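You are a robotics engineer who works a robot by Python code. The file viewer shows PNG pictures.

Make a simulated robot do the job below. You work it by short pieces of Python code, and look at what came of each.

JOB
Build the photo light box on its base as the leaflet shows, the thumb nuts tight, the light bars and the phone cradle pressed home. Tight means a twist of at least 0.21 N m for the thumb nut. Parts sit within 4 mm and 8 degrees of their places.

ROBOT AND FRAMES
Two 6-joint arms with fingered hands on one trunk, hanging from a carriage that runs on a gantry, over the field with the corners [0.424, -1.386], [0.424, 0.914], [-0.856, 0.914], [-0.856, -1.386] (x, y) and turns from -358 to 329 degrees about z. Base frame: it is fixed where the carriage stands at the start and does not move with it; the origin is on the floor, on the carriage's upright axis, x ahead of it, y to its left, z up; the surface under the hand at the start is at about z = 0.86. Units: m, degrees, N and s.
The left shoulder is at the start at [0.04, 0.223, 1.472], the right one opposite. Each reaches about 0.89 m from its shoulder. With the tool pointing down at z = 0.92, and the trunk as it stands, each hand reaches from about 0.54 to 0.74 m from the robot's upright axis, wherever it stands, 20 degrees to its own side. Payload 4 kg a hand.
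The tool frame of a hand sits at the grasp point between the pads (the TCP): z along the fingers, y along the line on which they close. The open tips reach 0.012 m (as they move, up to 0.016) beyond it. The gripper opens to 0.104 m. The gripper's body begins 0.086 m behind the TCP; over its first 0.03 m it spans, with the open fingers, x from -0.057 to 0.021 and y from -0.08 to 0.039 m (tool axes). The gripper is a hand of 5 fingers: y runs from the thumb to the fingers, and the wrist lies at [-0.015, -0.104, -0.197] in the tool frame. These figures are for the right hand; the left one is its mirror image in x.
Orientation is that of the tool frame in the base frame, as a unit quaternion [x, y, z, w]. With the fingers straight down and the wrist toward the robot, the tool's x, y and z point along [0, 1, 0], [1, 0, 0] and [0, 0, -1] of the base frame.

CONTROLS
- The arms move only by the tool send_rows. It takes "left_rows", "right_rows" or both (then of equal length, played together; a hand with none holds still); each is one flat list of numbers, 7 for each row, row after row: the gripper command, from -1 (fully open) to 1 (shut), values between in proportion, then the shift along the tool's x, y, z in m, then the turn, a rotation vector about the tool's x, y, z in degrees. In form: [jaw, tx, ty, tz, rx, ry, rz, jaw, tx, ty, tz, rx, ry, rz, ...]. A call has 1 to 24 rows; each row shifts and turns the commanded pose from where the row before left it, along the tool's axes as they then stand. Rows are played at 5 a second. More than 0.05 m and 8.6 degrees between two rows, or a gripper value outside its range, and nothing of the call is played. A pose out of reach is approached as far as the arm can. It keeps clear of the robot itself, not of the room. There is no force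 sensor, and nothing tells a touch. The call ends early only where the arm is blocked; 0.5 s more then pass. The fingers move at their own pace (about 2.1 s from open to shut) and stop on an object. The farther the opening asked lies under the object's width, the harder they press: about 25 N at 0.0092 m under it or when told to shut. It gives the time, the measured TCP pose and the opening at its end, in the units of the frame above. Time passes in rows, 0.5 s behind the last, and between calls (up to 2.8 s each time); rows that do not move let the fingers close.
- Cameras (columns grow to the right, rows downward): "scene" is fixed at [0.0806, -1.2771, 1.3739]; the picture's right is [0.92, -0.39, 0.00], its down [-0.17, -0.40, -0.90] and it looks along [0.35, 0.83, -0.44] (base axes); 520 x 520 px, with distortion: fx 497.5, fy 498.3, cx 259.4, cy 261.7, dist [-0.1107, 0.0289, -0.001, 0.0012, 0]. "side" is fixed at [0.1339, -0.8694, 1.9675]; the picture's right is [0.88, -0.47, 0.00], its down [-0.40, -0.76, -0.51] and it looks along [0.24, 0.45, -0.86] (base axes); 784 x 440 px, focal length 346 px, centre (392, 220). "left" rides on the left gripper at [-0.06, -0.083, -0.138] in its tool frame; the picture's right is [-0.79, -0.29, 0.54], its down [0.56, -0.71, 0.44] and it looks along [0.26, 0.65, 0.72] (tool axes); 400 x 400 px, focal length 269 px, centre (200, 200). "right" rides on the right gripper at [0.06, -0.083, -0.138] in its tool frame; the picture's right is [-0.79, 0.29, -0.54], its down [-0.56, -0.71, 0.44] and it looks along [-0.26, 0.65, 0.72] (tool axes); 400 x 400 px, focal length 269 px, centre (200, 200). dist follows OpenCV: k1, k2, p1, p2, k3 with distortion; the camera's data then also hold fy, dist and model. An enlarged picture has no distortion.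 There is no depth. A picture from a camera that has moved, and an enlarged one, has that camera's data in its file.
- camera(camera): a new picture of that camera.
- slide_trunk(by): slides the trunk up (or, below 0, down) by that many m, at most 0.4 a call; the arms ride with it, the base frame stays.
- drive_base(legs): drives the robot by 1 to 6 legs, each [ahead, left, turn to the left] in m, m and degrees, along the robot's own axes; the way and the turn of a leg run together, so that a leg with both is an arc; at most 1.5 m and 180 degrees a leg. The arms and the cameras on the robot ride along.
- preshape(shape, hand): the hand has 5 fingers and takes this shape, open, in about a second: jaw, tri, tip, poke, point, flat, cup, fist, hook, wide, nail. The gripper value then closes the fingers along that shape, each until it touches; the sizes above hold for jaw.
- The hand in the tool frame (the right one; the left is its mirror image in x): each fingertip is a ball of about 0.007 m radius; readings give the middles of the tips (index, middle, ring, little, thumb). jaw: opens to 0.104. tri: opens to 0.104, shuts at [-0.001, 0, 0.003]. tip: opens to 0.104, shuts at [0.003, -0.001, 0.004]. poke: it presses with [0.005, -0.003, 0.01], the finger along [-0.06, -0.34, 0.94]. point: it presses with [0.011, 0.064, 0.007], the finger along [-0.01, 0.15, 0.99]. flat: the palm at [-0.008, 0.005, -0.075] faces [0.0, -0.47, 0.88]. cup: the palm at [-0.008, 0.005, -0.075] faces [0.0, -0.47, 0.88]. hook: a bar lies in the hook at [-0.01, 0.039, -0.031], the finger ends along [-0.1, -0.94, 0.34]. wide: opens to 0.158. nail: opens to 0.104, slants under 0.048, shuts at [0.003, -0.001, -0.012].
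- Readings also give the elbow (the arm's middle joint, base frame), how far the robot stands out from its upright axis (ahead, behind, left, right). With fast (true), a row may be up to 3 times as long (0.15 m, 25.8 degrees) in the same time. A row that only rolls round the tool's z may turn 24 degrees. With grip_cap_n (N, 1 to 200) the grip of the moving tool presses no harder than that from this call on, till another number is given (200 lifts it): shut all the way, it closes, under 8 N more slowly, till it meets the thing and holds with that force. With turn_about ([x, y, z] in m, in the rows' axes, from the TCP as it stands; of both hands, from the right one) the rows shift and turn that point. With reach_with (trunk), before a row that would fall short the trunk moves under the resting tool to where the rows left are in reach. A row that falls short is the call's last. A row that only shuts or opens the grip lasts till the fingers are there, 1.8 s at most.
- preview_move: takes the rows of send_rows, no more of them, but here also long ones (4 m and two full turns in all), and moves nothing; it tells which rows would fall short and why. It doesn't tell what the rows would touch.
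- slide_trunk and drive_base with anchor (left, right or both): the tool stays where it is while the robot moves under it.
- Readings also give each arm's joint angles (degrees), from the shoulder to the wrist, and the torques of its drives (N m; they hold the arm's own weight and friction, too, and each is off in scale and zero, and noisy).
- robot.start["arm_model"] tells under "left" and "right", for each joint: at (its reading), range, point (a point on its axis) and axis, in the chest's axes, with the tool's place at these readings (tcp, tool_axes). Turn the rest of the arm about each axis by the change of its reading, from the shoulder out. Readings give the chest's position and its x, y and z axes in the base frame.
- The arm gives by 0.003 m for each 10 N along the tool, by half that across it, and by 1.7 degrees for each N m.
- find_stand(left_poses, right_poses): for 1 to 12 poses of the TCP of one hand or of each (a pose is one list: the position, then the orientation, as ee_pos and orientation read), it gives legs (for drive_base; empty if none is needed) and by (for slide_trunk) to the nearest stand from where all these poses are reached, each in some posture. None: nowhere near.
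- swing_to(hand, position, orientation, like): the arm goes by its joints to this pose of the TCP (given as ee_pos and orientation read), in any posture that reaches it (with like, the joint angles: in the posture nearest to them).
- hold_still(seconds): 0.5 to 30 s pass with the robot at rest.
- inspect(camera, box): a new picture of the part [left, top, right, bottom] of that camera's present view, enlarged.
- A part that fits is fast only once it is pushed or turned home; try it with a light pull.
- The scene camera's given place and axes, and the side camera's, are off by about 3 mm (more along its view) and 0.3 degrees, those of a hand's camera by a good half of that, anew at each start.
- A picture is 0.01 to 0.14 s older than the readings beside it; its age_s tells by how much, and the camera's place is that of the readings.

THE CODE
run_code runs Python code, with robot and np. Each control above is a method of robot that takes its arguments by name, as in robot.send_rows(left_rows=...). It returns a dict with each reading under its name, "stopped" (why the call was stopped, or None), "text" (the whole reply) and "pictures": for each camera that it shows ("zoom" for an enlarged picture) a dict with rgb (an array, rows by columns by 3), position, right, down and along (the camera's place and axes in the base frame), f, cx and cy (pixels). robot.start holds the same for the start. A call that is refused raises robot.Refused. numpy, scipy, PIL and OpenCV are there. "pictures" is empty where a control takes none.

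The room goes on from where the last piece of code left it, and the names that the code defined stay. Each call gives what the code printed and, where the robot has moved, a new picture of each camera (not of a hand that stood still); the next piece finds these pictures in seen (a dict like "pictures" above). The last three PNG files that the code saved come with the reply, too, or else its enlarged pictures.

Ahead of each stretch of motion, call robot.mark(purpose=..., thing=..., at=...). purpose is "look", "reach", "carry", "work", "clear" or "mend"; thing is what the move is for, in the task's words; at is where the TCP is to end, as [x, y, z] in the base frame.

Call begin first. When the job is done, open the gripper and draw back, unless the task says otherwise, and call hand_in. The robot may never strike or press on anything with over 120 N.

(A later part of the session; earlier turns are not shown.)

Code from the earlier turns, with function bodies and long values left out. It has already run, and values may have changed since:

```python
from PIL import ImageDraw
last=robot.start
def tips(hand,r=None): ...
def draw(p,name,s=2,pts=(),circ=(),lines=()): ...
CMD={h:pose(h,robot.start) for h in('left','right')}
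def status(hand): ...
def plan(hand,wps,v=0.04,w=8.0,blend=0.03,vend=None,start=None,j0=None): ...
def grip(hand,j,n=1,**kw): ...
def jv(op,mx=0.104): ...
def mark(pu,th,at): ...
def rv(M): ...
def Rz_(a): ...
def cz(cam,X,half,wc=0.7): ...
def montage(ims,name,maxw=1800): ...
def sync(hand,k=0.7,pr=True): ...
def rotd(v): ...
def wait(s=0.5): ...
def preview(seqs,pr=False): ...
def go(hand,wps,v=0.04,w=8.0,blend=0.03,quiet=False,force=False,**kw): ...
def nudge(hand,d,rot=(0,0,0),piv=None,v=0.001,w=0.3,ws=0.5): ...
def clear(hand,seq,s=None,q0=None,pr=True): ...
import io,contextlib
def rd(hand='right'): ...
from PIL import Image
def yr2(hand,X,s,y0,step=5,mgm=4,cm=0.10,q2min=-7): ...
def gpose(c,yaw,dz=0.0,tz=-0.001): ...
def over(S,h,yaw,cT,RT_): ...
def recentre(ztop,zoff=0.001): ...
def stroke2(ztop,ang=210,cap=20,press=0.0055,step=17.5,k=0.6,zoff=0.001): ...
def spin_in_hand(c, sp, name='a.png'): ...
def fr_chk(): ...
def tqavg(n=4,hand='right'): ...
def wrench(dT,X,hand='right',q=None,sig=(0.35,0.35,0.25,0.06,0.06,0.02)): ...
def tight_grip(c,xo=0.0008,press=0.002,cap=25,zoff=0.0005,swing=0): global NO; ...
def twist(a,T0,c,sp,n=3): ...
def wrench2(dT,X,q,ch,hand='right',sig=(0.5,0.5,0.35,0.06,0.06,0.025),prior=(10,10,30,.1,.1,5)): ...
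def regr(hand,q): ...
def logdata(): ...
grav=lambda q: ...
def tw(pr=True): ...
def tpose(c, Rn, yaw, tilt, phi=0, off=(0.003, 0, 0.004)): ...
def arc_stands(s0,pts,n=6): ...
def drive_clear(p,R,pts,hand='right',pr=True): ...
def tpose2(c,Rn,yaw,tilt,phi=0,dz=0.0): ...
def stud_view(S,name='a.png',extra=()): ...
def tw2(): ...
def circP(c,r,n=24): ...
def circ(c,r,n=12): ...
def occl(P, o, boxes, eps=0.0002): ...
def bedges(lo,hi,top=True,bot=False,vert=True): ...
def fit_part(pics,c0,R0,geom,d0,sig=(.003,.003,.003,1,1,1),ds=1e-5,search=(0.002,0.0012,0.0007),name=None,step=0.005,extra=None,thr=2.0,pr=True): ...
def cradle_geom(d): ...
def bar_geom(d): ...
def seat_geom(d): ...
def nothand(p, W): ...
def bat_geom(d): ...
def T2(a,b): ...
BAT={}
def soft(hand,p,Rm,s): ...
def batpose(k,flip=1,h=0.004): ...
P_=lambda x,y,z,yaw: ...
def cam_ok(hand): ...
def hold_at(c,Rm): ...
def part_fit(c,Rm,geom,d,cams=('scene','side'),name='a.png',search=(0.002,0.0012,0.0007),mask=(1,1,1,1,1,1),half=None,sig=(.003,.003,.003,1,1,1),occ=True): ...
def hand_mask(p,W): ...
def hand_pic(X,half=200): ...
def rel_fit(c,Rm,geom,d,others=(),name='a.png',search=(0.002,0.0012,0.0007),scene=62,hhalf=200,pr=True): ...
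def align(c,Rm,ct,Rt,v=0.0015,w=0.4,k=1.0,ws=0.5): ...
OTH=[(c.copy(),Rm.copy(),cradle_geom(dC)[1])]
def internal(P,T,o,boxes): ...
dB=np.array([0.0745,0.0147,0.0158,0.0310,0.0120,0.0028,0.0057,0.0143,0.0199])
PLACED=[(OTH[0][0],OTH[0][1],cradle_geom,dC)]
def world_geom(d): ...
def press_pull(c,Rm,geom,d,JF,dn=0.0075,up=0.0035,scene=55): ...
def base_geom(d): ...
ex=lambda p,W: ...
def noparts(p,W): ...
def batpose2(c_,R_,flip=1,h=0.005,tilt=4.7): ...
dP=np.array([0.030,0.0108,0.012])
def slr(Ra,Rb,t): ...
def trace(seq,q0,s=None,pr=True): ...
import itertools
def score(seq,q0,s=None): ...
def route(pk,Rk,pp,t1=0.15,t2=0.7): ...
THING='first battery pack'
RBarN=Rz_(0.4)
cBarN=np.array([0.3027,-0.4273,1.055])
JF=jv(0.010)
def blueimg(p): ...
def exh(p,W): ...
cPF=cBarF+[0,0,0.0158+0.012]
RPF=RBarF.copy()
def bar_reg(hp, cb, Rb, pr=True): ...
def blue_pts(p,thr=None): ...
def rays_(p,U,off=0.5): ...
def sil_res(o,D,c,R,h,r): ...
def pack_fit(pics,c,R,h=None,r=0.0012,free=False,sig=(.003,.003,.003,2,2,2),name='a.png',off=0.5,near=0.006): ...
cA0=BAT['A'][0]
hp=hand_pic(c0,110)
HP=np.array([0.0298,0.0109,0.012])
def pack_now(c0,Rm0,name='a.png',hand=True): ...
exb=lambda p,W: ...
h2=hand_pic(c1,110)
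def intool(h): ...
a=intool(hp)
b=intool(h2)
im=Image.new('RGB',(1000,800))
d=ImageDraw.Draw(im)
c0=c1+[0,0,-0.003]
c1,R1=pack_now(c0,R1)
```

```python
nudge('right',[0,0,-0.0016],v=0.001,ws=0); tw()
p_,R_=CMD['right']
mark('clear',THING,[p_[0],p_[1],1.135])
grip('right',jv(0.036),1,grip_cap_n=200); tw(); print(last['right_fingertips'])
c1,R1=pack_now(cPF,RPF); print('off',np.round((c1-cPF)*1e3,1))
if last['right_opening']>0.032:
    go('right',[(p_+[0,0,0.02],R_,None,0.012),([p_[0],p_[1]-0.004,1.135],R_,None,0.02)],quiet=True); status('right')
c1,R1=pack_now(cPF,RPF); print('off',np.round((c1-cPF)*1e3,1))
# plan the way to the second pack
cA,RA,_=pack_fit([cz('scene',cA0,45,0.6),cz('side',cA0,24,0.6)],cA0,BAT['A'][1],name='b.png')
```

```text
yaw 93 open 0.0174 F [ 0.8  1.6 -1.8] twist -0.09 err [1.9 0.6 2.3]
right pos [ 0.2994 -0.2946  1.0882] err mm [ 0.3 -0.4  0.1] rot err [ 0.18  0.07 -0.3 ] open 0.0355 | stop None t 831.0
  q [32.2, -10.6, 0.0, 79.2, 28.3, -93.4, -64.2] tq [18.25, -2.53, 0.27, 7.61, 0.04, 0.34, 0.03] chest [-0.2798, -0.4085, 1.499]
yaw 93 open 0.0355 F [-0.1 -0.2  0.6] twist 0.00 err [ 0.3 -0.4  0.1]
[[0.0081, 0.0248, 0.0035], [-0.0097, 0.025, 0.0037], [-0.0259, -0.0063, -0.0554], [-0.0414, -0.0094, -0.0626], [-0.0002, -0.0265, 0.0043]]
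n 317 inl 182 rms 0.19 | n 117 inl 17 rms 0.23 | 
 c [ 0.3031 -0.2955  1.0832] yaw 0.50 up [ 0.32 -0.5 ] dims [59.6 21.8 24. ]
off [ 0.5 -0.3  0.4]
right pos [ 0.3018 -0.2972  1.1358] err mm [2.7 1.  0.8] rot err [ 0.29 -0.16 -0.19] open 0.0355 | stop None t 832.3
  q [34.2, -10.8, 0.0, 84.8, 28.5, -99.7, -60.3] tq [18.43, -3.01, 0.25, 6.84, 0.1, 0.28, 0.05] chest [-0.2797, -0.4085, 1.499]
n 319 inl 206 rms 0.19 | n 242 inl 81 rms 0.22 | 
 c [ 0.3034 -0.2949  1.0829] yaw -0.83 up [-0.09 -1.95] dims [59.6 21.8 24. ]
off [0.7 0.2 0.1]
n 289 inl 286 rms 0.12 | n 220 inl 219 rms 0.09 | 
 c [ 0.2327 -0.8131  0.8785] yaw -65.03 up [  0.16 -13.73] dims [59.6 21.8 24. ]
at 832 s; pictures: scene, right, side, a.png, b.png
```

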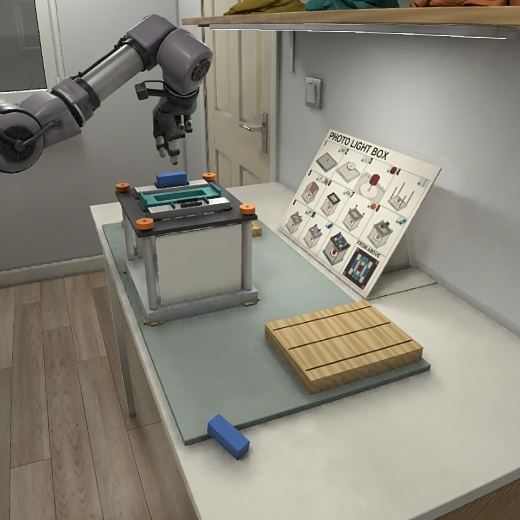

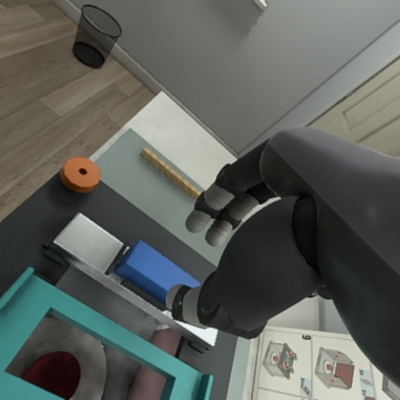

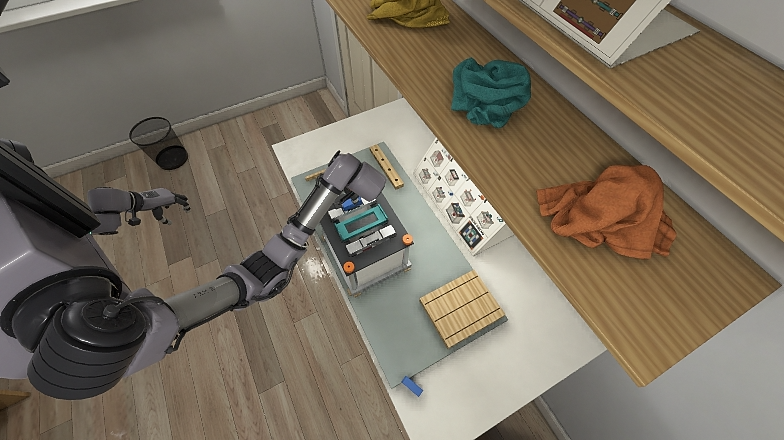

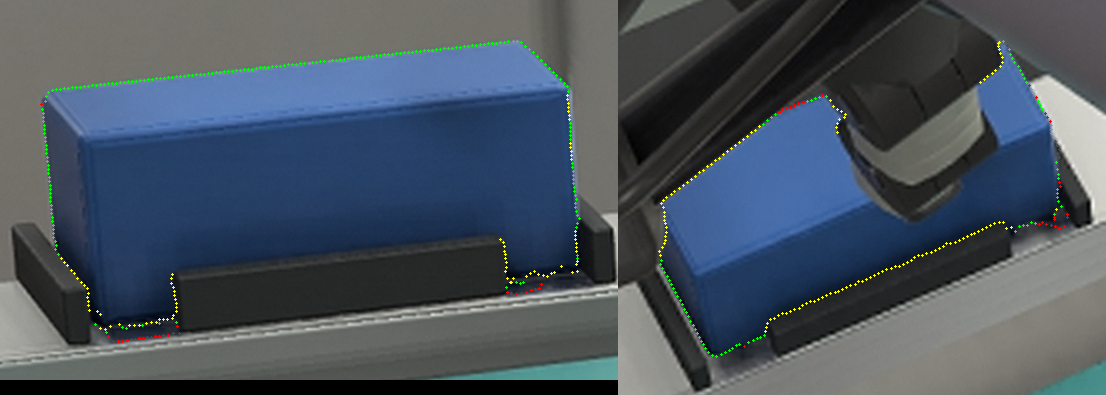

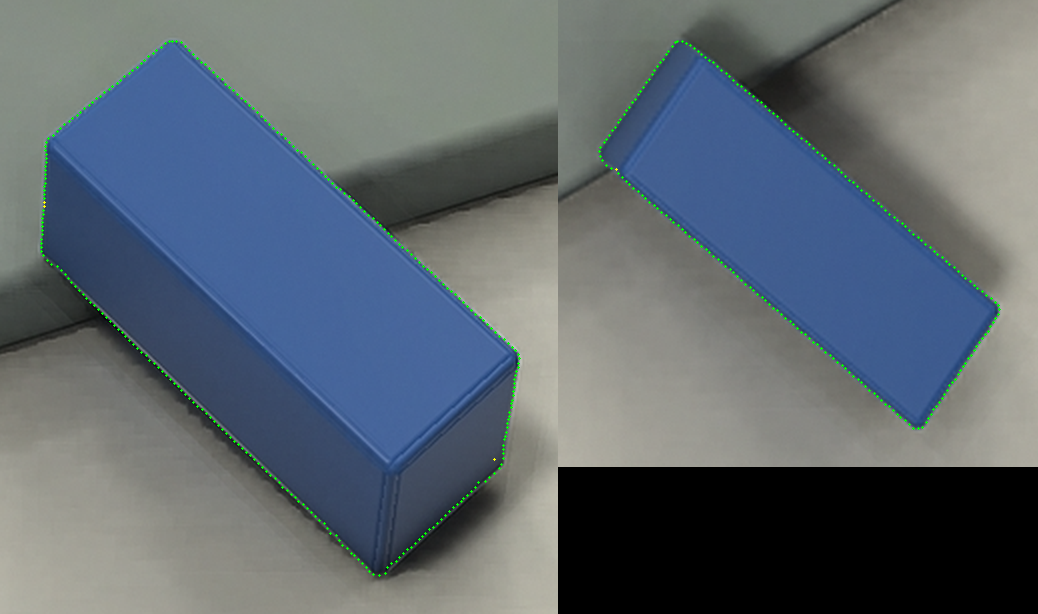

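```python
cPackF=cPF+[0.0005,0,0]; OTH.append((cPackF,RPF,[(-HP,HP)]))
THING='second battery pack'
pA,RA_=batpose2(cA,RA,h=0.0062,tilt=3.5); preA=pA-RA_[:,2]*0.04
p0,R0_=CMD['right']; q0=np.array(last['right_joint angles'])
best=None
for x1,t1,y2,z2,t2 in itertools.product((0.27,0.30),(0.1,0.25),(-0.74,-0.77),(0.97,1.0),(0.5,0.7,0.85)):
    W=[([x1,-0.59,1.135],slr(R0_,RA_,t1),jv(0.040)),([preA[0]+0.005,y2,z2],slr(R0_,RA_,t2),jv(0.040)),(preA,RA_,jv(0.040),0.025)]
    sq=plan('right',W,v=0.04,w=8,blend=0.05); sc=score(sq+[(pA,RA_)],q0); val=min(sc[0],0.2)-0.001*sc[3]-(sc[2]>0.001)
    if best is None or val>best[0]: best=(val,W,sq,sc,(x1,t1,y2,z2,t2))
_,W,seq,sc,prm=best; print(prm,np.round(sc,2))
a=clear('right',seq,q0=q0); print('low over box',min(p[2] for p,R,j in seq if p[1]>-0.55))
r=preview({'right':seq+[(pA,RA_,jv(0.04))]},pr=True)
if 'every row' in r['text'] and a[0]>0.025 and sc[0]>0.12:
    mark('reach',THING,pA)
    go('right',W,v=0.04,w=8,blend=0.05); wait(0.5); sync('right',0.8)
    hp=hand_pic(cA,110); pc=cz('scene',cA,45,0.6)
    c1,R1,_=pack_fit([hp],cA,RA,sig=(.003,.003,.001,.5,.5,1)); print(np.round((c1-cA)*1e3,1))
```

```text
(0.3, 0.25, -0.77, 0.97, 0.5) [ 0.17 13.28  0.    9.09 20.  ]
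  clear {'table': (80, 'kn')} mg 13 cond 0.17 e 0.0 q [-19  54  73 113 -31 -55]
low over box 1.135
every row is in reach
right fingertips at the last pose, as now bent (base frame): [[0.253, -0.797, 0.891], [0.26, -0.813, 0.887], [0.235, -0.855, 0.936], [0.238, -0.872, 0.938], [0.21, -0.824, 0.882]]
verify right rows 19 margin 13.3 err 0.0 min|q6| 31 max step 8 end q [-19.  54.   0.  73. 113. -31. -55.]
right pos [ 0.2315 -0.8256  0.9266] err mm [1.1 0.3 0.7] rot err [ 0.02 -0.15 -0.16] open 0.0385 | stop None t 836.6
  q [-19.1, 54.3, 0.0, 73.8, 112.7, -30.2, -54.5] tq [3.77, 15.02, 0.29, 3.45, -0.01, 0.27, 0.04] chest [-0.2797, -0.4085, 1.499]
sync right [[0.8, 0.5, 0.7], [0.9, 0.8, 2.0], [-0.1, 0.1, 1.5]] [-0.08 -0.13 -0.07]
n 156 inl 131 rms 0.14 | 
 c [ 0.2318 -0.8138  0.8799] yaw -65.15 up [  0.27 -13.74] dims [59.6 21.8 24. ]
[-0.8 -0.7  1.4]
at 837 s; pictures: scene, right, side, a.png
```

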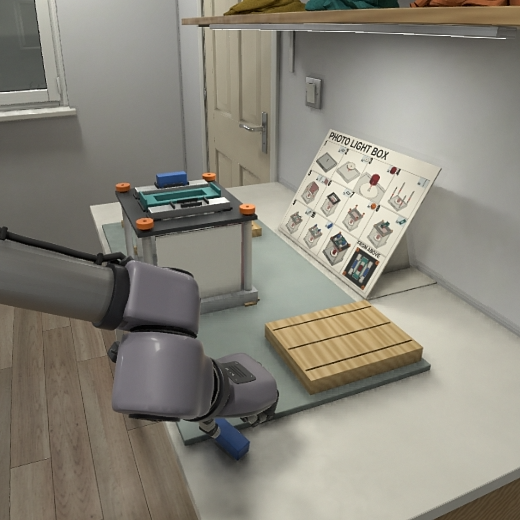

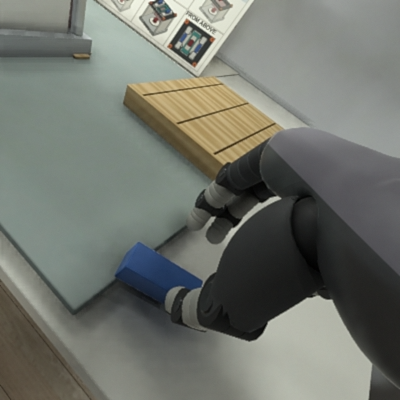

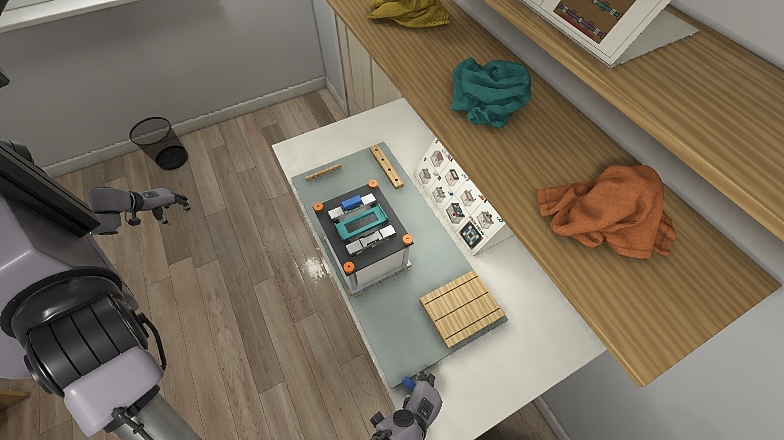

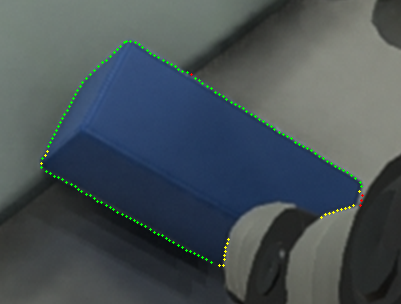

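```python
cAe=cA+0.5*(c1-cA)*[1,1,0.5]
pA,RA_=batpose2(cAe,RA,h=0.0058,tilt=3.5); pA=pA+RA_[:,0]*0.001+RA_[:,1]*0.0005
mark('reach',THING,pA)
go('right',[(pA-RA_[:,2]*0.012,RA_,jv(0.038),0.02),(pA,RA_,jv(0.038),0.008)],quiet=True); status('right'); tw()
T=tips('right'); tp=(T[[0,1,4]]-cAe)@RA*1e3; print('tips in pack frame',np.round(tp,1))
ok=abs(tp[:,1].dot([.25,.25,.5]))<3 and tp[:,2].min()>2 and tp[:,2].max()<8.5
if ok:
    grip('right',JF,2,grip_cap_n=12); tw(); print(last['right_fingertips'])
    T=tips('right'); print('tips in pack frame',np.round((T[[0,1,4]]-cAe)@RA*1e3,1))
    hp=hand_pic(cAe,110); pc=cz('scene',cAe,45,0.6)
    c1,R1,_=pack_fit([hp,pc],cAe,RA); print(np.round((c1-cAe)*1e3,1))
```

```text
right pos [ 0.2324 -0.8151  0.8883] err mm [ 0.3 -0.6  0.7] rot err [-0.08 -0.09 -0.16] open 0.0371 | stop None t 838.3
  q [-12.1, 47.1, 0.0, 65.4, 108.5, -34.1, -59.9] tq [5.02, 14.37, 0.18, 3.63, -0.02, 0.08, -0.02] chest [-0.2798, -0.4086, 1.499]
yaw 23 open 0.0371 F [ 0.   0.1 -0.1] twist -0.06 err [ 0.3 -0.6  0.7]
tips in pack frame [[ -8.5  26.2   7.7]
 [  9.2  26.8   7.2]
 [ -0.8 -26.2   4.7]]
right pos [ 0.2323 -0.8149  0.8881] err mm [ 0.2 -0.4  0.5] rot err [-0.08 -0.09 -0.16] open 0.0165 | stop None t 839.8
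  q [-12.0, 47.1, 0.0, 65.4, 108.4, -34.0, -59.8] tq [4.73, 14.69, 0.32, 3.99, 0.05, 0.18, 0.03] chest [-0.2798, -0.4085, 1.499]
yaw 23 open 0.0165 F [-0.1  0.   0.7] twist 0.03 err [ 0.2 -0.4  0.5]
[[0.0069, 0.0149, 0.0038], [-0.0107, 0.0139, 0.0044], [-0.0257, -0.0069, -0.0625], [-0.0425, -0.0097, -0.0676], [0.0004, -0.0163, 0.003]]
tips in pack frame [[ -7.6  15.5   6.5]
 [ 10.   14.5   5.9]
 [ -1.1 -15.7   5.4]]
n 130 inl 112 rms 0.15 | n 144 inl 91 rms 0.15 | 
 c [ 0.2316 -0.815   0.8802] yaw -65.74 up [ -0.39 -14.32] dims [59.6 21.8 24. ]
[-0.6 -1.6  1.4]
at 840 s; pictures: scene, right, side, a.png
```

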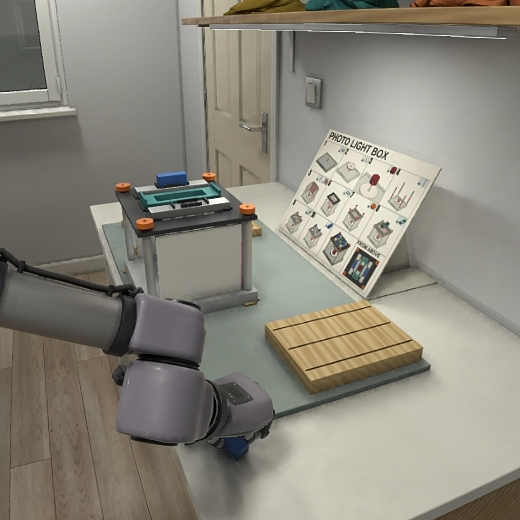

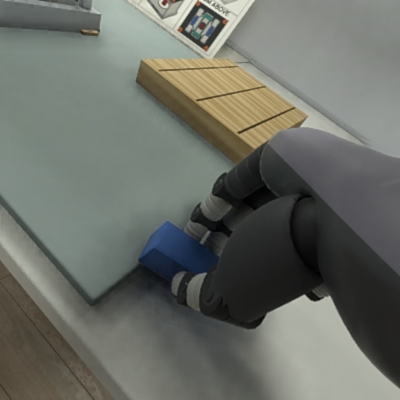

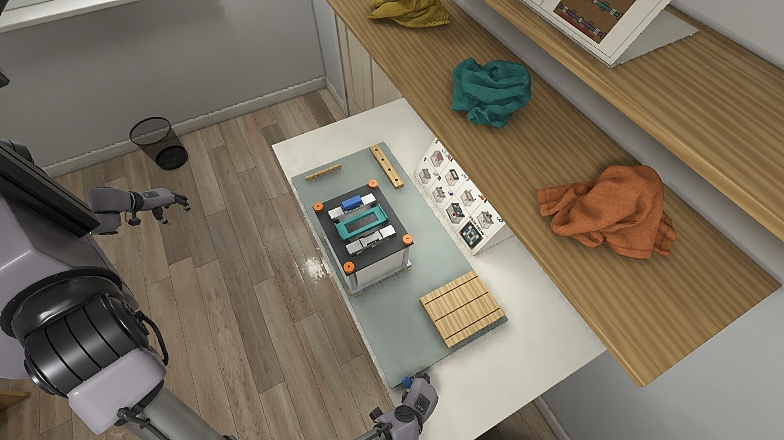

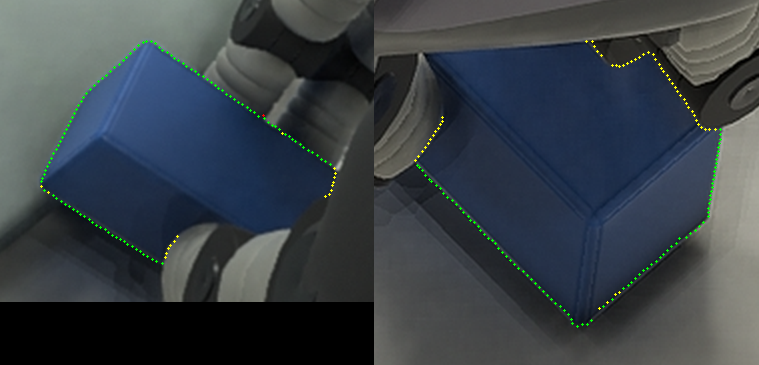

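```python
p_,R_=CMD['right']
cT=R_.T@(0.5*(c1+cAe)-p_); RT_=R_.T@slr(RA,R1,0.7); print(cT)
cPN=cBarN+[0,0,0.0158+0.012]; RPN=RBarN.copy()
ph,Rh=hold_at(cPN+[0,0,0.020],RPN); print(ph,np.round(Rh,3))
p0,R0_=CMD['right']; q0=np.array(last['right_joint angles'])
best=None
for x1,t1,y2,z2,t2 in itertools.product((0.28,0.30),(0.75,0.9),(-0.75,-0.78),(0.97,1.0),(0.3,0.5)):
    W=[(p0+[0,0,0.012],R0_,JF,0.006),(p0+[0,0.002,0.035],R0_,JF,0.015),([0.245,y2,z2],slr(R0_,Rh,t2),JF),([x1,-0.585,1.135],slr(R0_,Rh,t1),JF),([ph[0],ph[1]-0.01,1.133],Rh,JF,0.03),(ph,Rh,JF,0.012)]
    sq=plan('right',W,v=0.035,w=7,blend=0.04); sc=score(sq,q0); val=min(sc[0],0.2)-0.001*sc[3]-(sc[2]>0.001)
    if best is None or val>best[0]: best=(val,W,sq,sc,(x1,t1,y2,z2,t2))
_,W,seq,sc,prm=best; print(prm,np.round(sc,2))
a=clear('right',seq,q0=q0)
print('pack low z over box',min((p+R@cT)[2] for p,R,j in seq if p[1]>-0.55 and p[1]<-0.445))
r=preview({'right':seq},pr=True)
if 'every row' in r['text'] and a[0]>0.015 and sc[0]>0.12:
    mark('carry',THING,hold_at(cPN,RPN)[0])
    go('right',W,v=0.035,w=7,blend=0.04); wait(0.5); sync('right',0.8); tw(); print(last['right_fingertips'])
    p_,R_=CMD['right']; c0=p_+R_@cT; Rm0=R_@RT_
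    pc=cz('scene',c0,36,0.6); ps=cz('side',c0,22,0.6); hp=hand_pic(c0,110)
    montage([draw(ps,None,1.2),draw(pc,None,1.2),draw(hp,None,1.3)],'b.png')
    c1,R1,_=pack_fit([pc,ps,hp],c0,Rm0); print('off',np.round((c1-cPN)*1e3,1),np.round((c1-c0)*1e3,1))
```

```text
[-0.0014 -0.0013  0.0079]
[ 0.3012 -0.4264  1.1107] [[-1.    -0.016  0.003]
 [-0.016  0.999  0.052]
 [-0.004  0.052 -0.999]]
(0.3, 0.75, -0.78, 1.0, 0.5) [ 0.16 11.43  0.    6.72 24.  ]
  clear {'box': (59, 'kn'), 'table': (44, 'kn')} mg 11 cond 0.16 e 0.0 q [  27    7   93   46 -102  -57]
pack low z over box 1.125244650151259
every row is in reach
right fingertips at the last pose, as now bent (base frame): [[0.294, -0.411, 1.107], [0.311, -0.412, 1.107], [0.328, -0.436, 1.172], [0.344, -0.439, 1.177], [0.302, -0.443, 1.107]]
verify right rows 24 margin 11.4 err 0.0 min|q6| 30 max step 7 end q [  27.    7.    0.   93.   46. -102.  -57.]
right pos [ 0.3027 -0.4263  1.1114] err mm [1.5 0.1 0.7] rot err [0.23 0.2  0.12] open 0.017 | stop None t 845.1
  q [27.0, 7.4, 0.0, 92.9, 46.4, -101.7, -57.4] tq [16.24, 2.4, 0.24, 7.67, 0.06, 0.47, 0.02] chest [-0.2798, -0.4085, 1.499]
sync right [[1.4, 0.0, 0.3], [1.0, 0.3, -0.3], [2.4, -1.6, -0.2]] [0.22 0.1  0.06]
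yaw 91 open 0.017 F [-0.3  0.3  0.8] twist 0.02 err [0.1 0.4 0.3]
[[0.0069, 0.0149, 0.0038], [-0.0107, 0.0139, 0.0044], [-0.027, -0.0042, -0.0663], [-0.0425, -0.0071, -0.07], [-0.0009, -0.0174, 0.0019]]
n 343 inl 254 rms 0.13 | n 133 inl 110 rms 0.17 | 
 c [ 0.3058 -0.4267  1.1004] yaw 0.53 up [0.46 1.32] dims [59.6 21.8 24. ]
off [ 3.1  0.6 17.6] [ 1.8  0.9 -2.3]
at 846 s; pictures: scene, right, side, b.png, a.png
```

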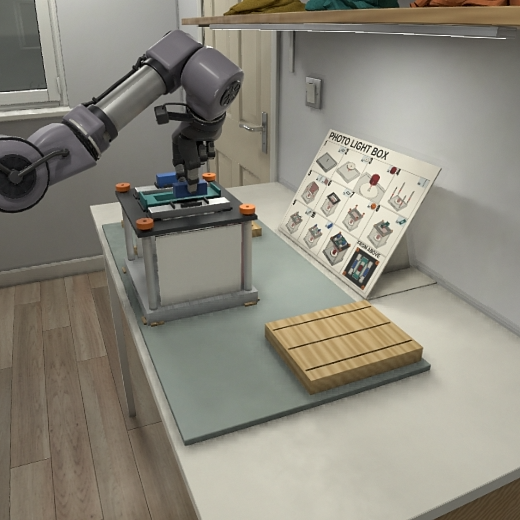

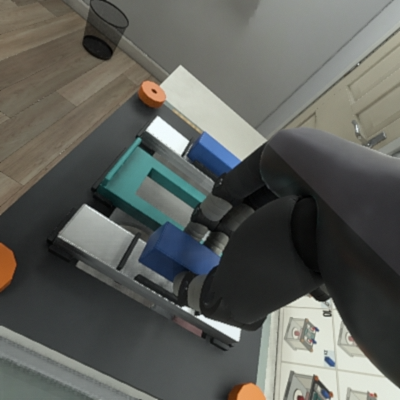

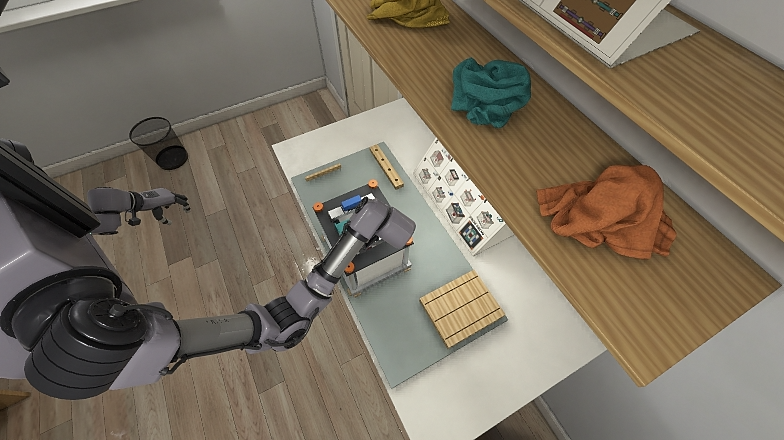

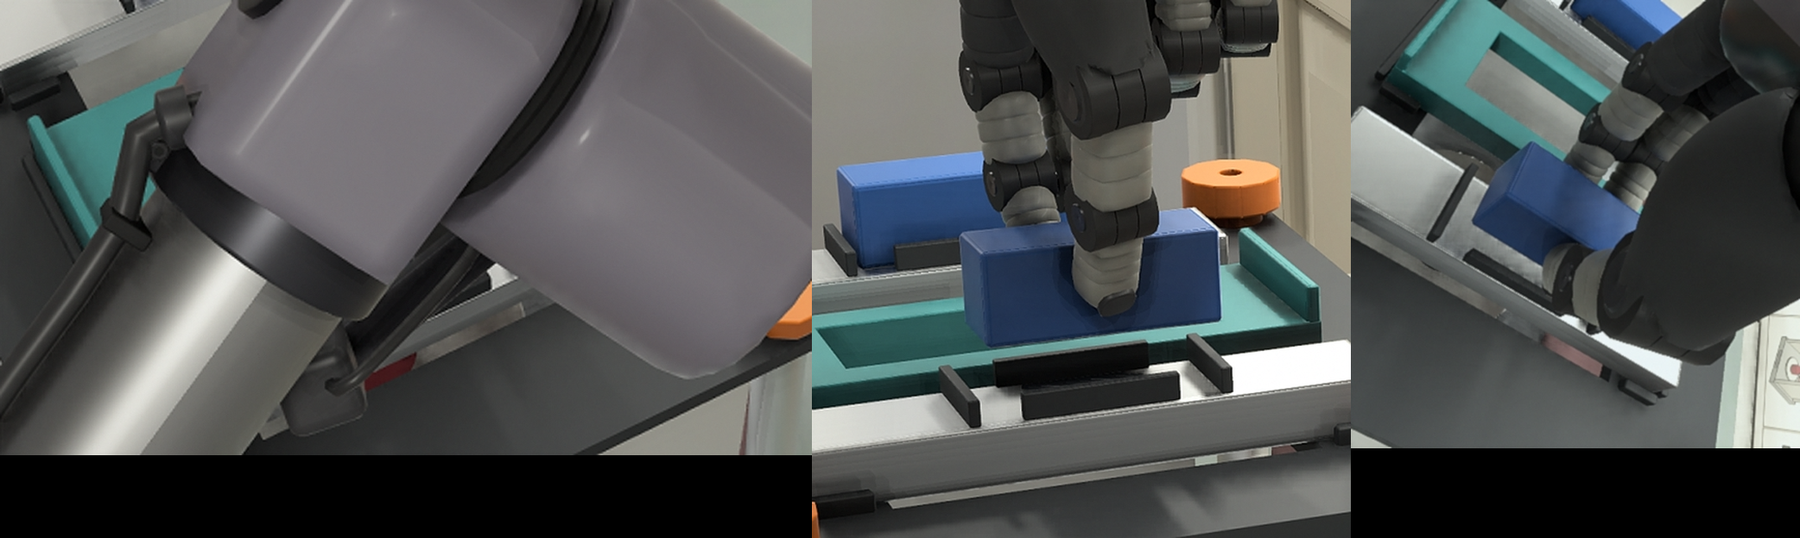

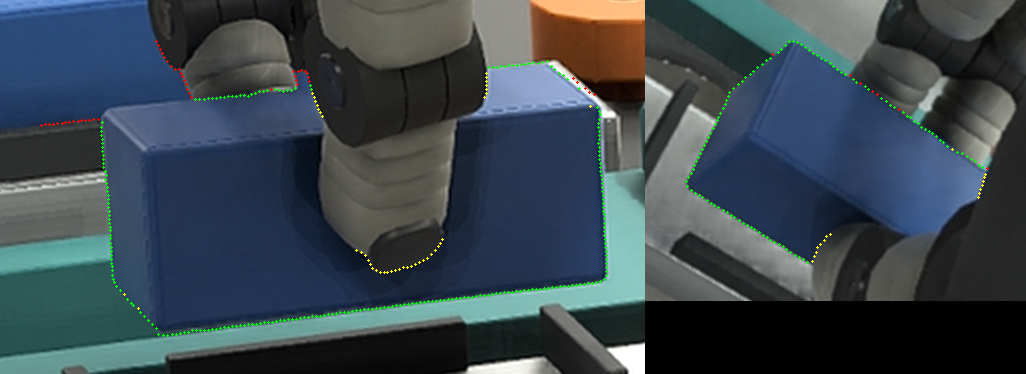

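```python
print([(np.round(x[0],3),x[2].__name__ if callable(x[2]) else None) for x in PLACED])
def reg_hand(c,Rm,name='c.png'):
    hp=hand_pic(c,200)
    E=[];B=[]
    def g(d):
        Eb,Bb=bar_geom(dB); return Eb,Bb
    ex=lambda p,W:hand_mask(p,W)&~occl((W-c)@Rm,Rm.T@(p['position']-c),[(-HP-0.0015,HP+0.0015)],eps=-0.0003)
    cb,Rb,_=fit_part([hp],cBarN,RBarN,bar_geom,dB,sig=(.002,.002,.001,.2,.2,.5),step=0.003,extra=ex,name=name,mask=(1,1,1,0,0,1))
    D=RBarN@Rb.T; h=hand_pic(c,110); g=dict(h); g['position']=cBarN+D@(h['position']-cb)
    for k in('right','down','along'): g[k]=D@h[k]
    return g
cap=[]; _fp=fit_part
def _spy(pics,*a,**k): cap.append(pics); return _fp(pics,*a,**k)
def reg_world(c,Rm):
    global fit_part
    cap.clear(); fit_part=_spy
    try:
        with contextlib.redirect_stdout(io.StringIO()) as s: rel_fit(c,Rm,bat_geom,dP,others=OTH,scene=40,hhalf=200)
    finally: fit_part=_fp
    print(s.getvalue().split('\n')[:2])
    f=cap[0][0]; g=[p for p in cap[-1] if np.linalg.norm(p['position']-c)<0.3][0]
    D=np.c_[g['right'],g['down'],g['along']]@np.c_[f['right'],f['down'],f['along']].T
    h=hand_pic(c,110); o=dict(h); o['position']=g['position']+D@(h['position']-f['position'])
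    for k in('right','down','along'): o[k]=D@h[k]
    return o
g2=reg_world(c1,R1); g1=reg_hand(c1,R1)
for g in (g1,g2):
    ca,Ra,_=pack_fit([pc,g],c1,R1); print('off',np.round((ca-cPN)*1e3,1))
```

```text
[(array([ 0.303, -0.361,  1.055]), 'cradle_geom'), (array([ 0.303, -0.295,  1.055]), 'bar_geom')]
['  edges 428 / 512 inl 389 med mm 0.13 | ', '  c [ 0.3027 -0.3626  1.057 ] yaw -0.11 tilt [-0.37  0.35] dims ']
  edges 111 / 111 inl 106 med mm 0.1 | 
  c [ 0.3027 -0.4281  1.0587] yaw 0.86 tilt [0. 0.] dims 
n 339 inl 155 rms 0.22 | n 132 inl 105 rms 0.17 | 
 c [ 0.3048 -0.4293  1.1017] yaw -0.36 up [ 0.11 -3.46] dims [59.6 21.8 24. ]
off [ 2.1 -2.  18.9]
n 339 inl 217 rms 0.19 | n 133 inl 111 rms 0.14 | 
 c [ 0.3056 -0.4276  1.1008] yaw 0.30 up [ 0.32 -0.86] dims [59.6 21.8 24. ]
off [ 2.9 -0.3 18. ]
at 846 s; pictures: b.png, c.png, a.png
```

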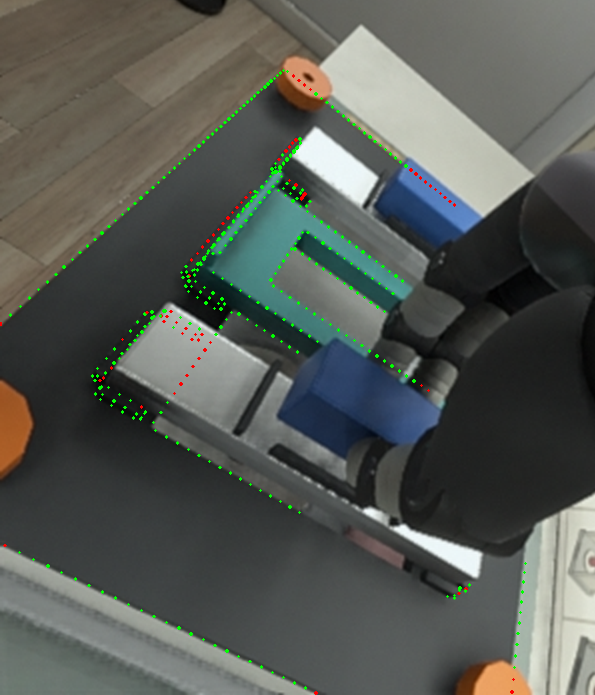

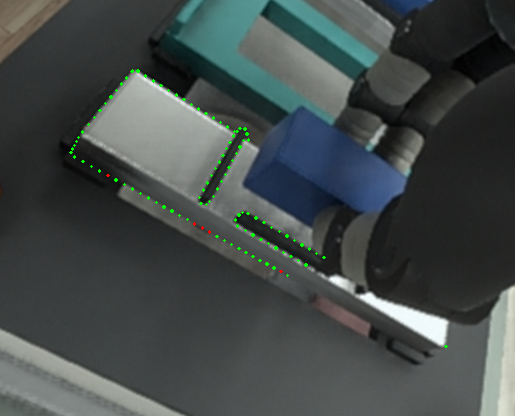

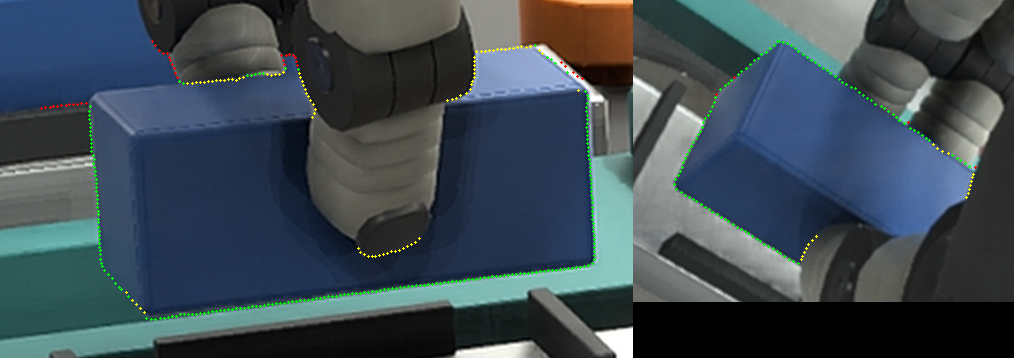

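```python
ca=cPN+[0.0029,-0.0001,0.0179]; Ra=rotd([0,0.35,0])@Rz_(0.4)
c0,Rm0=align(ca,Ra,cPN+[0,0,0.0078],RPN,v=0.004,w=0.8); tw()
def pack_now2(c0,Rm0):
    sync_=None
    g=reg_world(c0,Rm0); pc=cz('scene',c0,36,0.6)
    c,R,_=pack_fit([pc,g],c0,Rm0); print('off',np.round((c-cPN)*1e3,1)); return c,R
c1,R1=pack_now2(c0,Rm0)
montage([draw(cz('scene',c1+[0,0,-0.006],24,0.6),None,1.5),draw(hand_pic(c1+[-0.015,0,-0.008],55),None,2)],'b.png')
```

```text
yaw 91 open 0.017 F [-0.1 -0.1  0.8] twist -0.01 err [-0.6 -1.3 -0.1]
['  edges 435 / 516 inl 391 med mm 0.14 | ', '  c [ 0.3028 -0.3607  1.0567] yaw 0.04 tilt [-0.   0.1] dims ']
n 330 inl 227 rms 0.22 | n 138 inl 97 rms 0.20 | 
 c [ 0.3012 -0.429   1.0912] yaw -0.05 up [0.36 1.67] dims [59.6 21.8 24. ]
off [-1.5 -1.7  8.4]
at 847 s; pictures: scene, right, side, a.png, b.png
```

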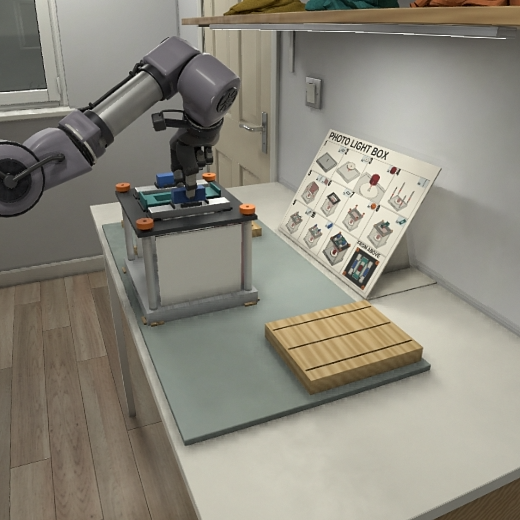

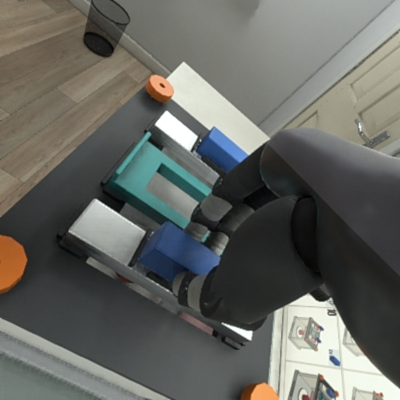

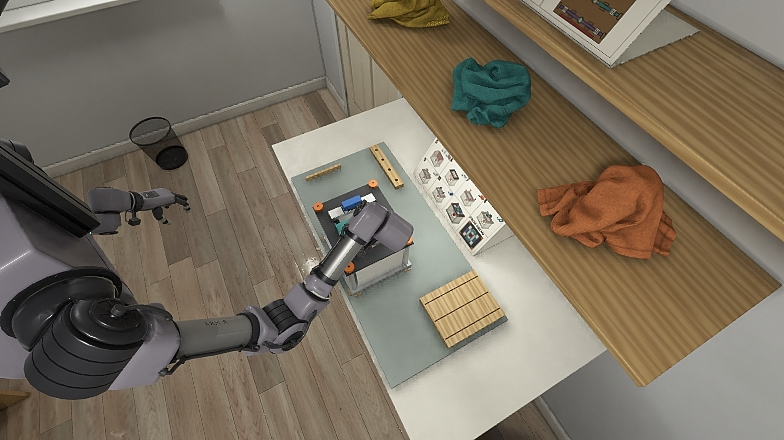

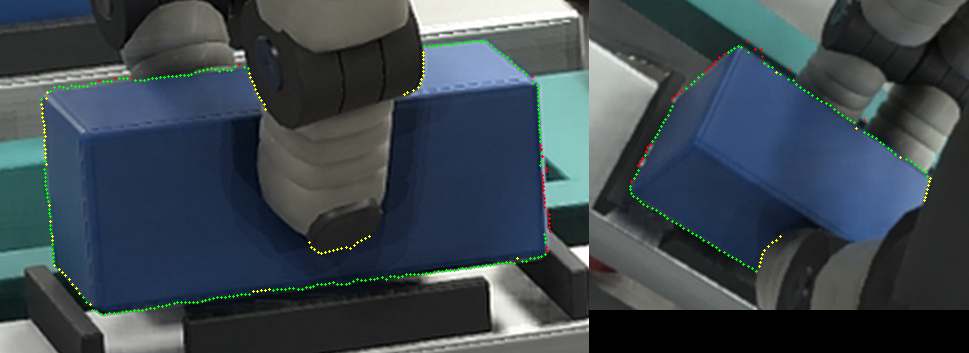

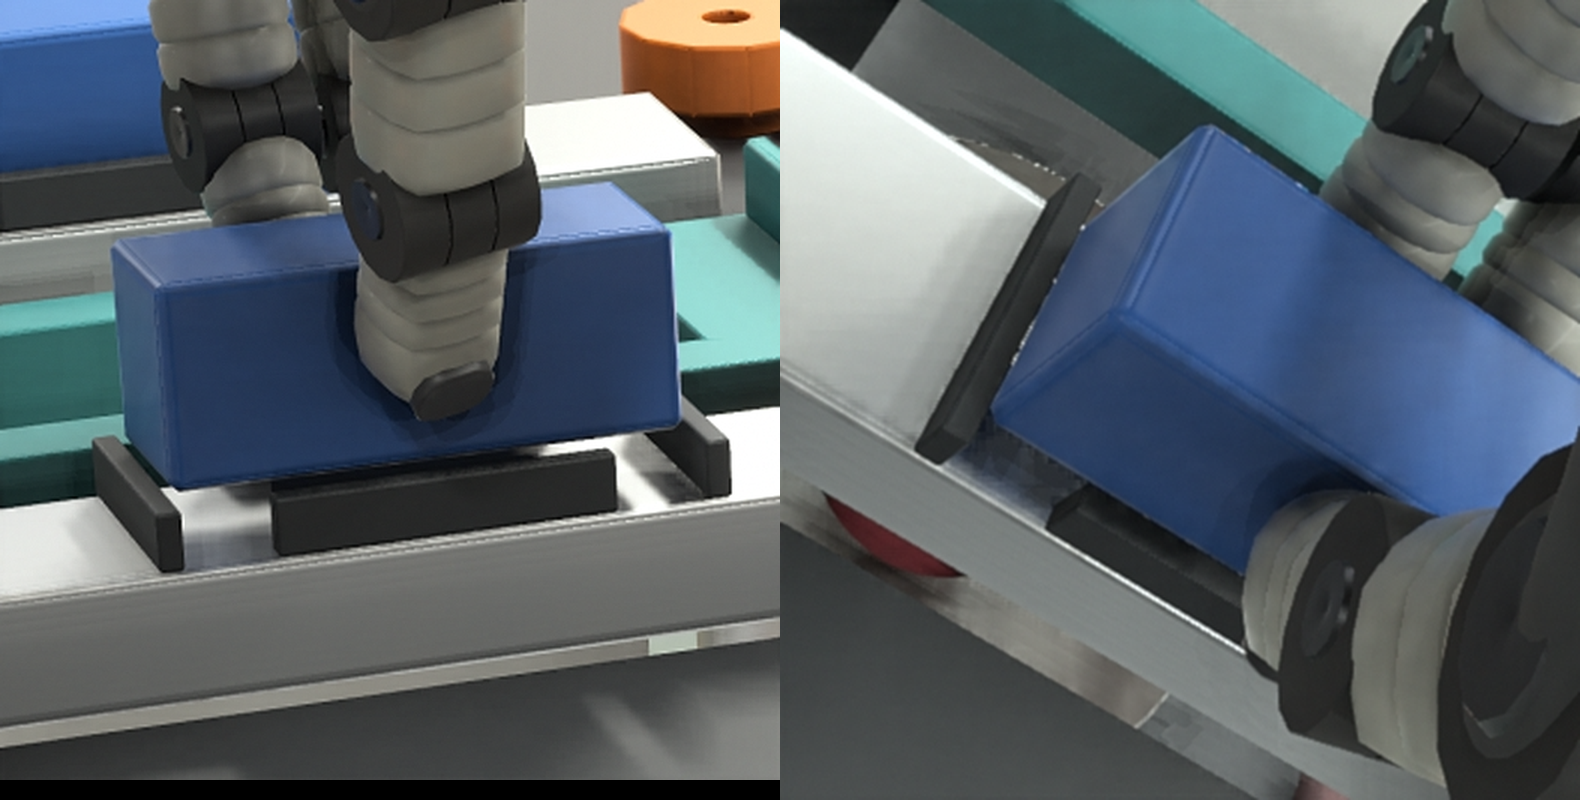

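```python
def rel_pocket(c0,Rm0,n=2):
    out=[]
    for i in range(n):
        g=reg_world(c0,Rm0); pc=cz('scene',c0,50,0.6)
        ex=lambda p,W:nothand(p,W)&~occl((W-c0)@Rm0,Rm0.T@(p['position']-c0),[(-HP-0.0015,HP+0.0015)],eps=-0.0003)
        cb,_,_=fit_part([pc],cBarN,RBarN,bar_geom,dB,extra=ex,step=0.003,mask=(1,0,1,0,0,0),pr=False)
        q=dict(pc); q['position']=pc['position']-(cb-cBarN)
        exh_=lambda p,W:hand_mask(p,W)&~occl((W-c0)@Rm0,Rm0.T@(p['position']-c0),[(-HP-0.0015,HP+0.0015)],eps=-0.0003)
        g2=dict(g); cb2,_,_=fit_part([g],cBarN,RBarN,bar_geom,dB,extra=exh_,step=0.002,mask=(1,1,0,0,0,0),pr=False)
        g2['position']=g['position']-(cb2-cBarN)
        print('bar offs scene',np.round((cb-cBarN)*1e3,1),'hand',np.round((cb2-cBarN)*1e3,1))
        c,R,_=pack_fit([q,g2],c0,Rm0); print('off',np.round((c-cPN)*1e3,1)); out.append((c,R))
    return np.mean([o[0] for o in out],0),out[-1][1]
c1,R1=rel_pocket(c1,R1)
```

```text
['  edges 436 / 515 inl 389 med mm 0.13 | ', '  c [ 0.3028 -0.3607  1.0567] yaw 0.04 tilt [-0.01  0.1 ] dims ']
bar offs scene [0.2 0.  0.6] hand [0.1 0.6 0. ]
n 234 inl 151 rms 0.23 | n 138 inl 102 rms 0.18 | 
 c [ 0.3011 -0.4292  1.0906] yaw 0.36 up [0.41 1.26] dims [59.6 21.8 24. ]
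off [-1.6 -1.9  7.8]
['  edges 435 / 515 inl 389 med mm 0.14 | ', '  c [ 0.3028 -0.3607  1.0567] yaw 0.05 tilt [-0.   0.1] dims ']
bar offs scene [0.2 0.  0.6] hand [0.1 0.6 0. ]
n 235 inl 153 rms 0.22 | n 137 inl 100 rms 0.18 | 
 c [ 0.3011 -0.4293  1.0907] yaw 0.25 up [0.49 1.53] dims [59.6 21.8 24. ]
off [-1.6 -2.   7.9]
at 847 s; pictures: b.png, a.png
```

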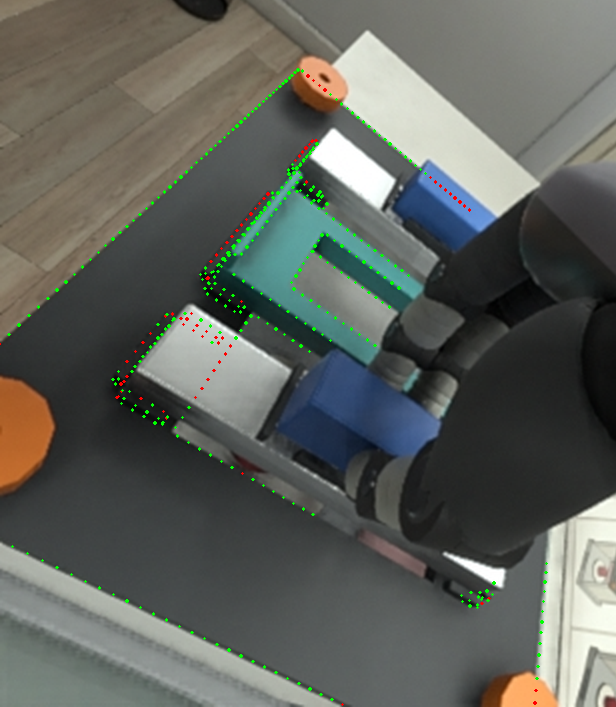

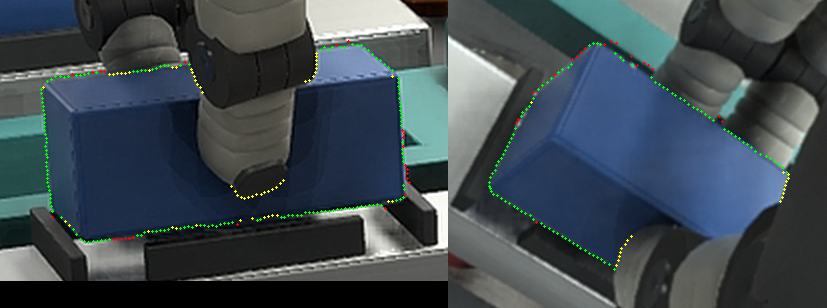

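```python
d=np.array([0.0015,0.0018,-0.0006])
nudge('right',d,rot=(0.5,0,0),piv=c1-[0,0,0.012],v=0.001,w=0.5); tw()
c1,R1=rel_pocket(c1+d,R1,1)
```

```text
yaw 91 open 0.0149 F [-0.2  0.1  0.4] twist -0.02 err [-1.7  0.8  1. ]
['  edges 436 / 519 inl 393 med mm 0.14 | ', '  c [ 0.3036 -0.3618  1.0573] yaw -0.02 tilt [-0.29  0.01] dims ']
bar offs scene [0.2 0.  0.5] hand [0.4 0.6 0. ]
n 228 inl 132 rms 0.24 | n 141 inl 95 rms 0.21 | 
 c [ 0.3018 -0.4264  1.0898] yaw -0.41 up [ 0.11 -1.03] dims [59.6 21.8 24. ]
off [-0.9  0.9  7. ]
at 849 s; pictures: scene, right, side, b.png, a.png
```

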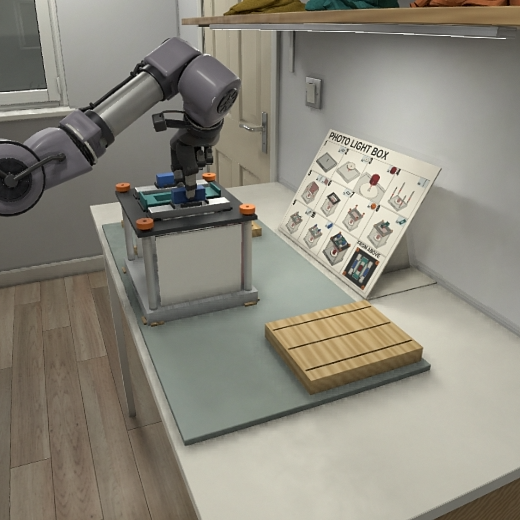

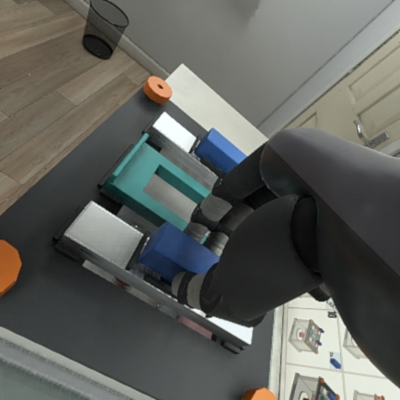

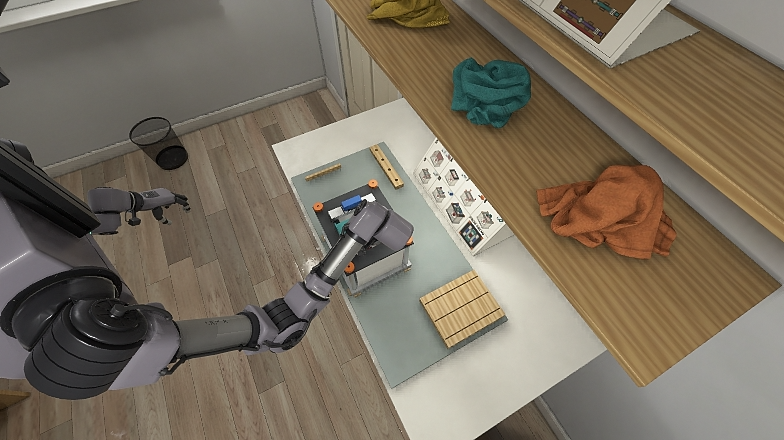

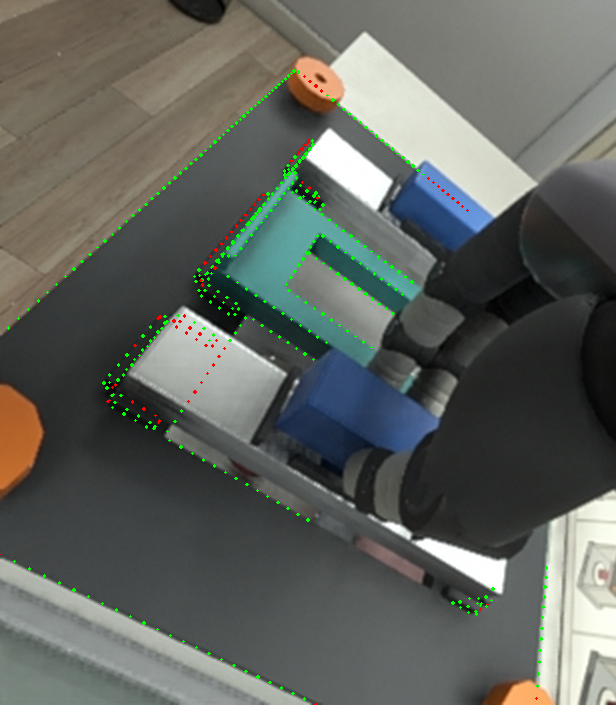

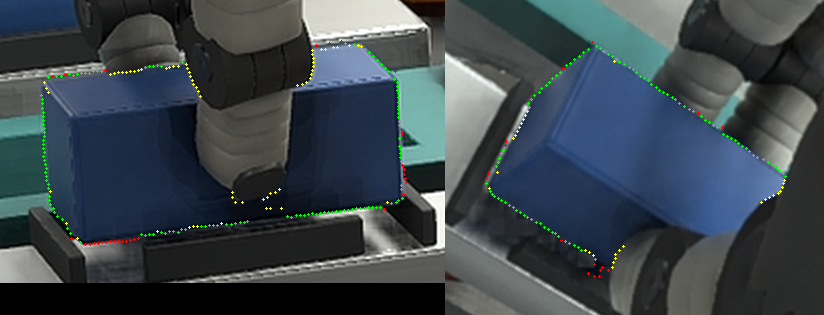

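```python
print(last['right_fingertips'])
d=np.array([0.0007,-0.0004,-0.0005])
nudge('right',d,v=0.001,ws=0)
nudge('right',[0,0,-0.0035],v=0.0012); tw(); print(last['right_fingertips'])
c1,R1=pack_now2(c1+d+[0,0,-0.0035],R1)
montage([draw(cz('scene',c1+[0,0,-0.006],24,0.6),None,1.5),draw(hand_pic(c1+[-0.015,0,-0.008],55),None,2)],'b.png')
```

```text
[[0.0069, 0.0149, 0.0038], [-0.0107, 0.0139, 0.0044], [-0.027, -0.0042, -0.0663], [-0.0425, -0.0071, -0.07], [0.0007, -0.0174, 0.0032]]
yaw 91 open 0.0156 F [-0.1  0.6  0.7] twist -0.01 err [-1.9 -0.3 -0.5]
[[0.0071, 0.0138, 0.0038], [-0.0107, 0.0139, 0.0044], [-0.027, -0.0042, -0.0663], [-0.0425, -0.0071, -0.07], [0.0, -0.0182, 0.0035]]
['  edges 442 / 523 inl 379 med mm 0.16 | ', '  c [ 0.3035 -0.3612  1.0568] yaw -0.07 tilt [-0.28  0.09] dims ']
n 313 inl 153 rms 0.18 | n 132 inl 86 rms 0.24 | 
 c [ 0.303  -0.4268  1.0857] yaw -1.03 up [-0.41 -2.41] dims [59.6 21.8 24. ]
off [0.3 0.5 2.9]
at 851 s; pictures: scene, right, side, a.png, b.png
```

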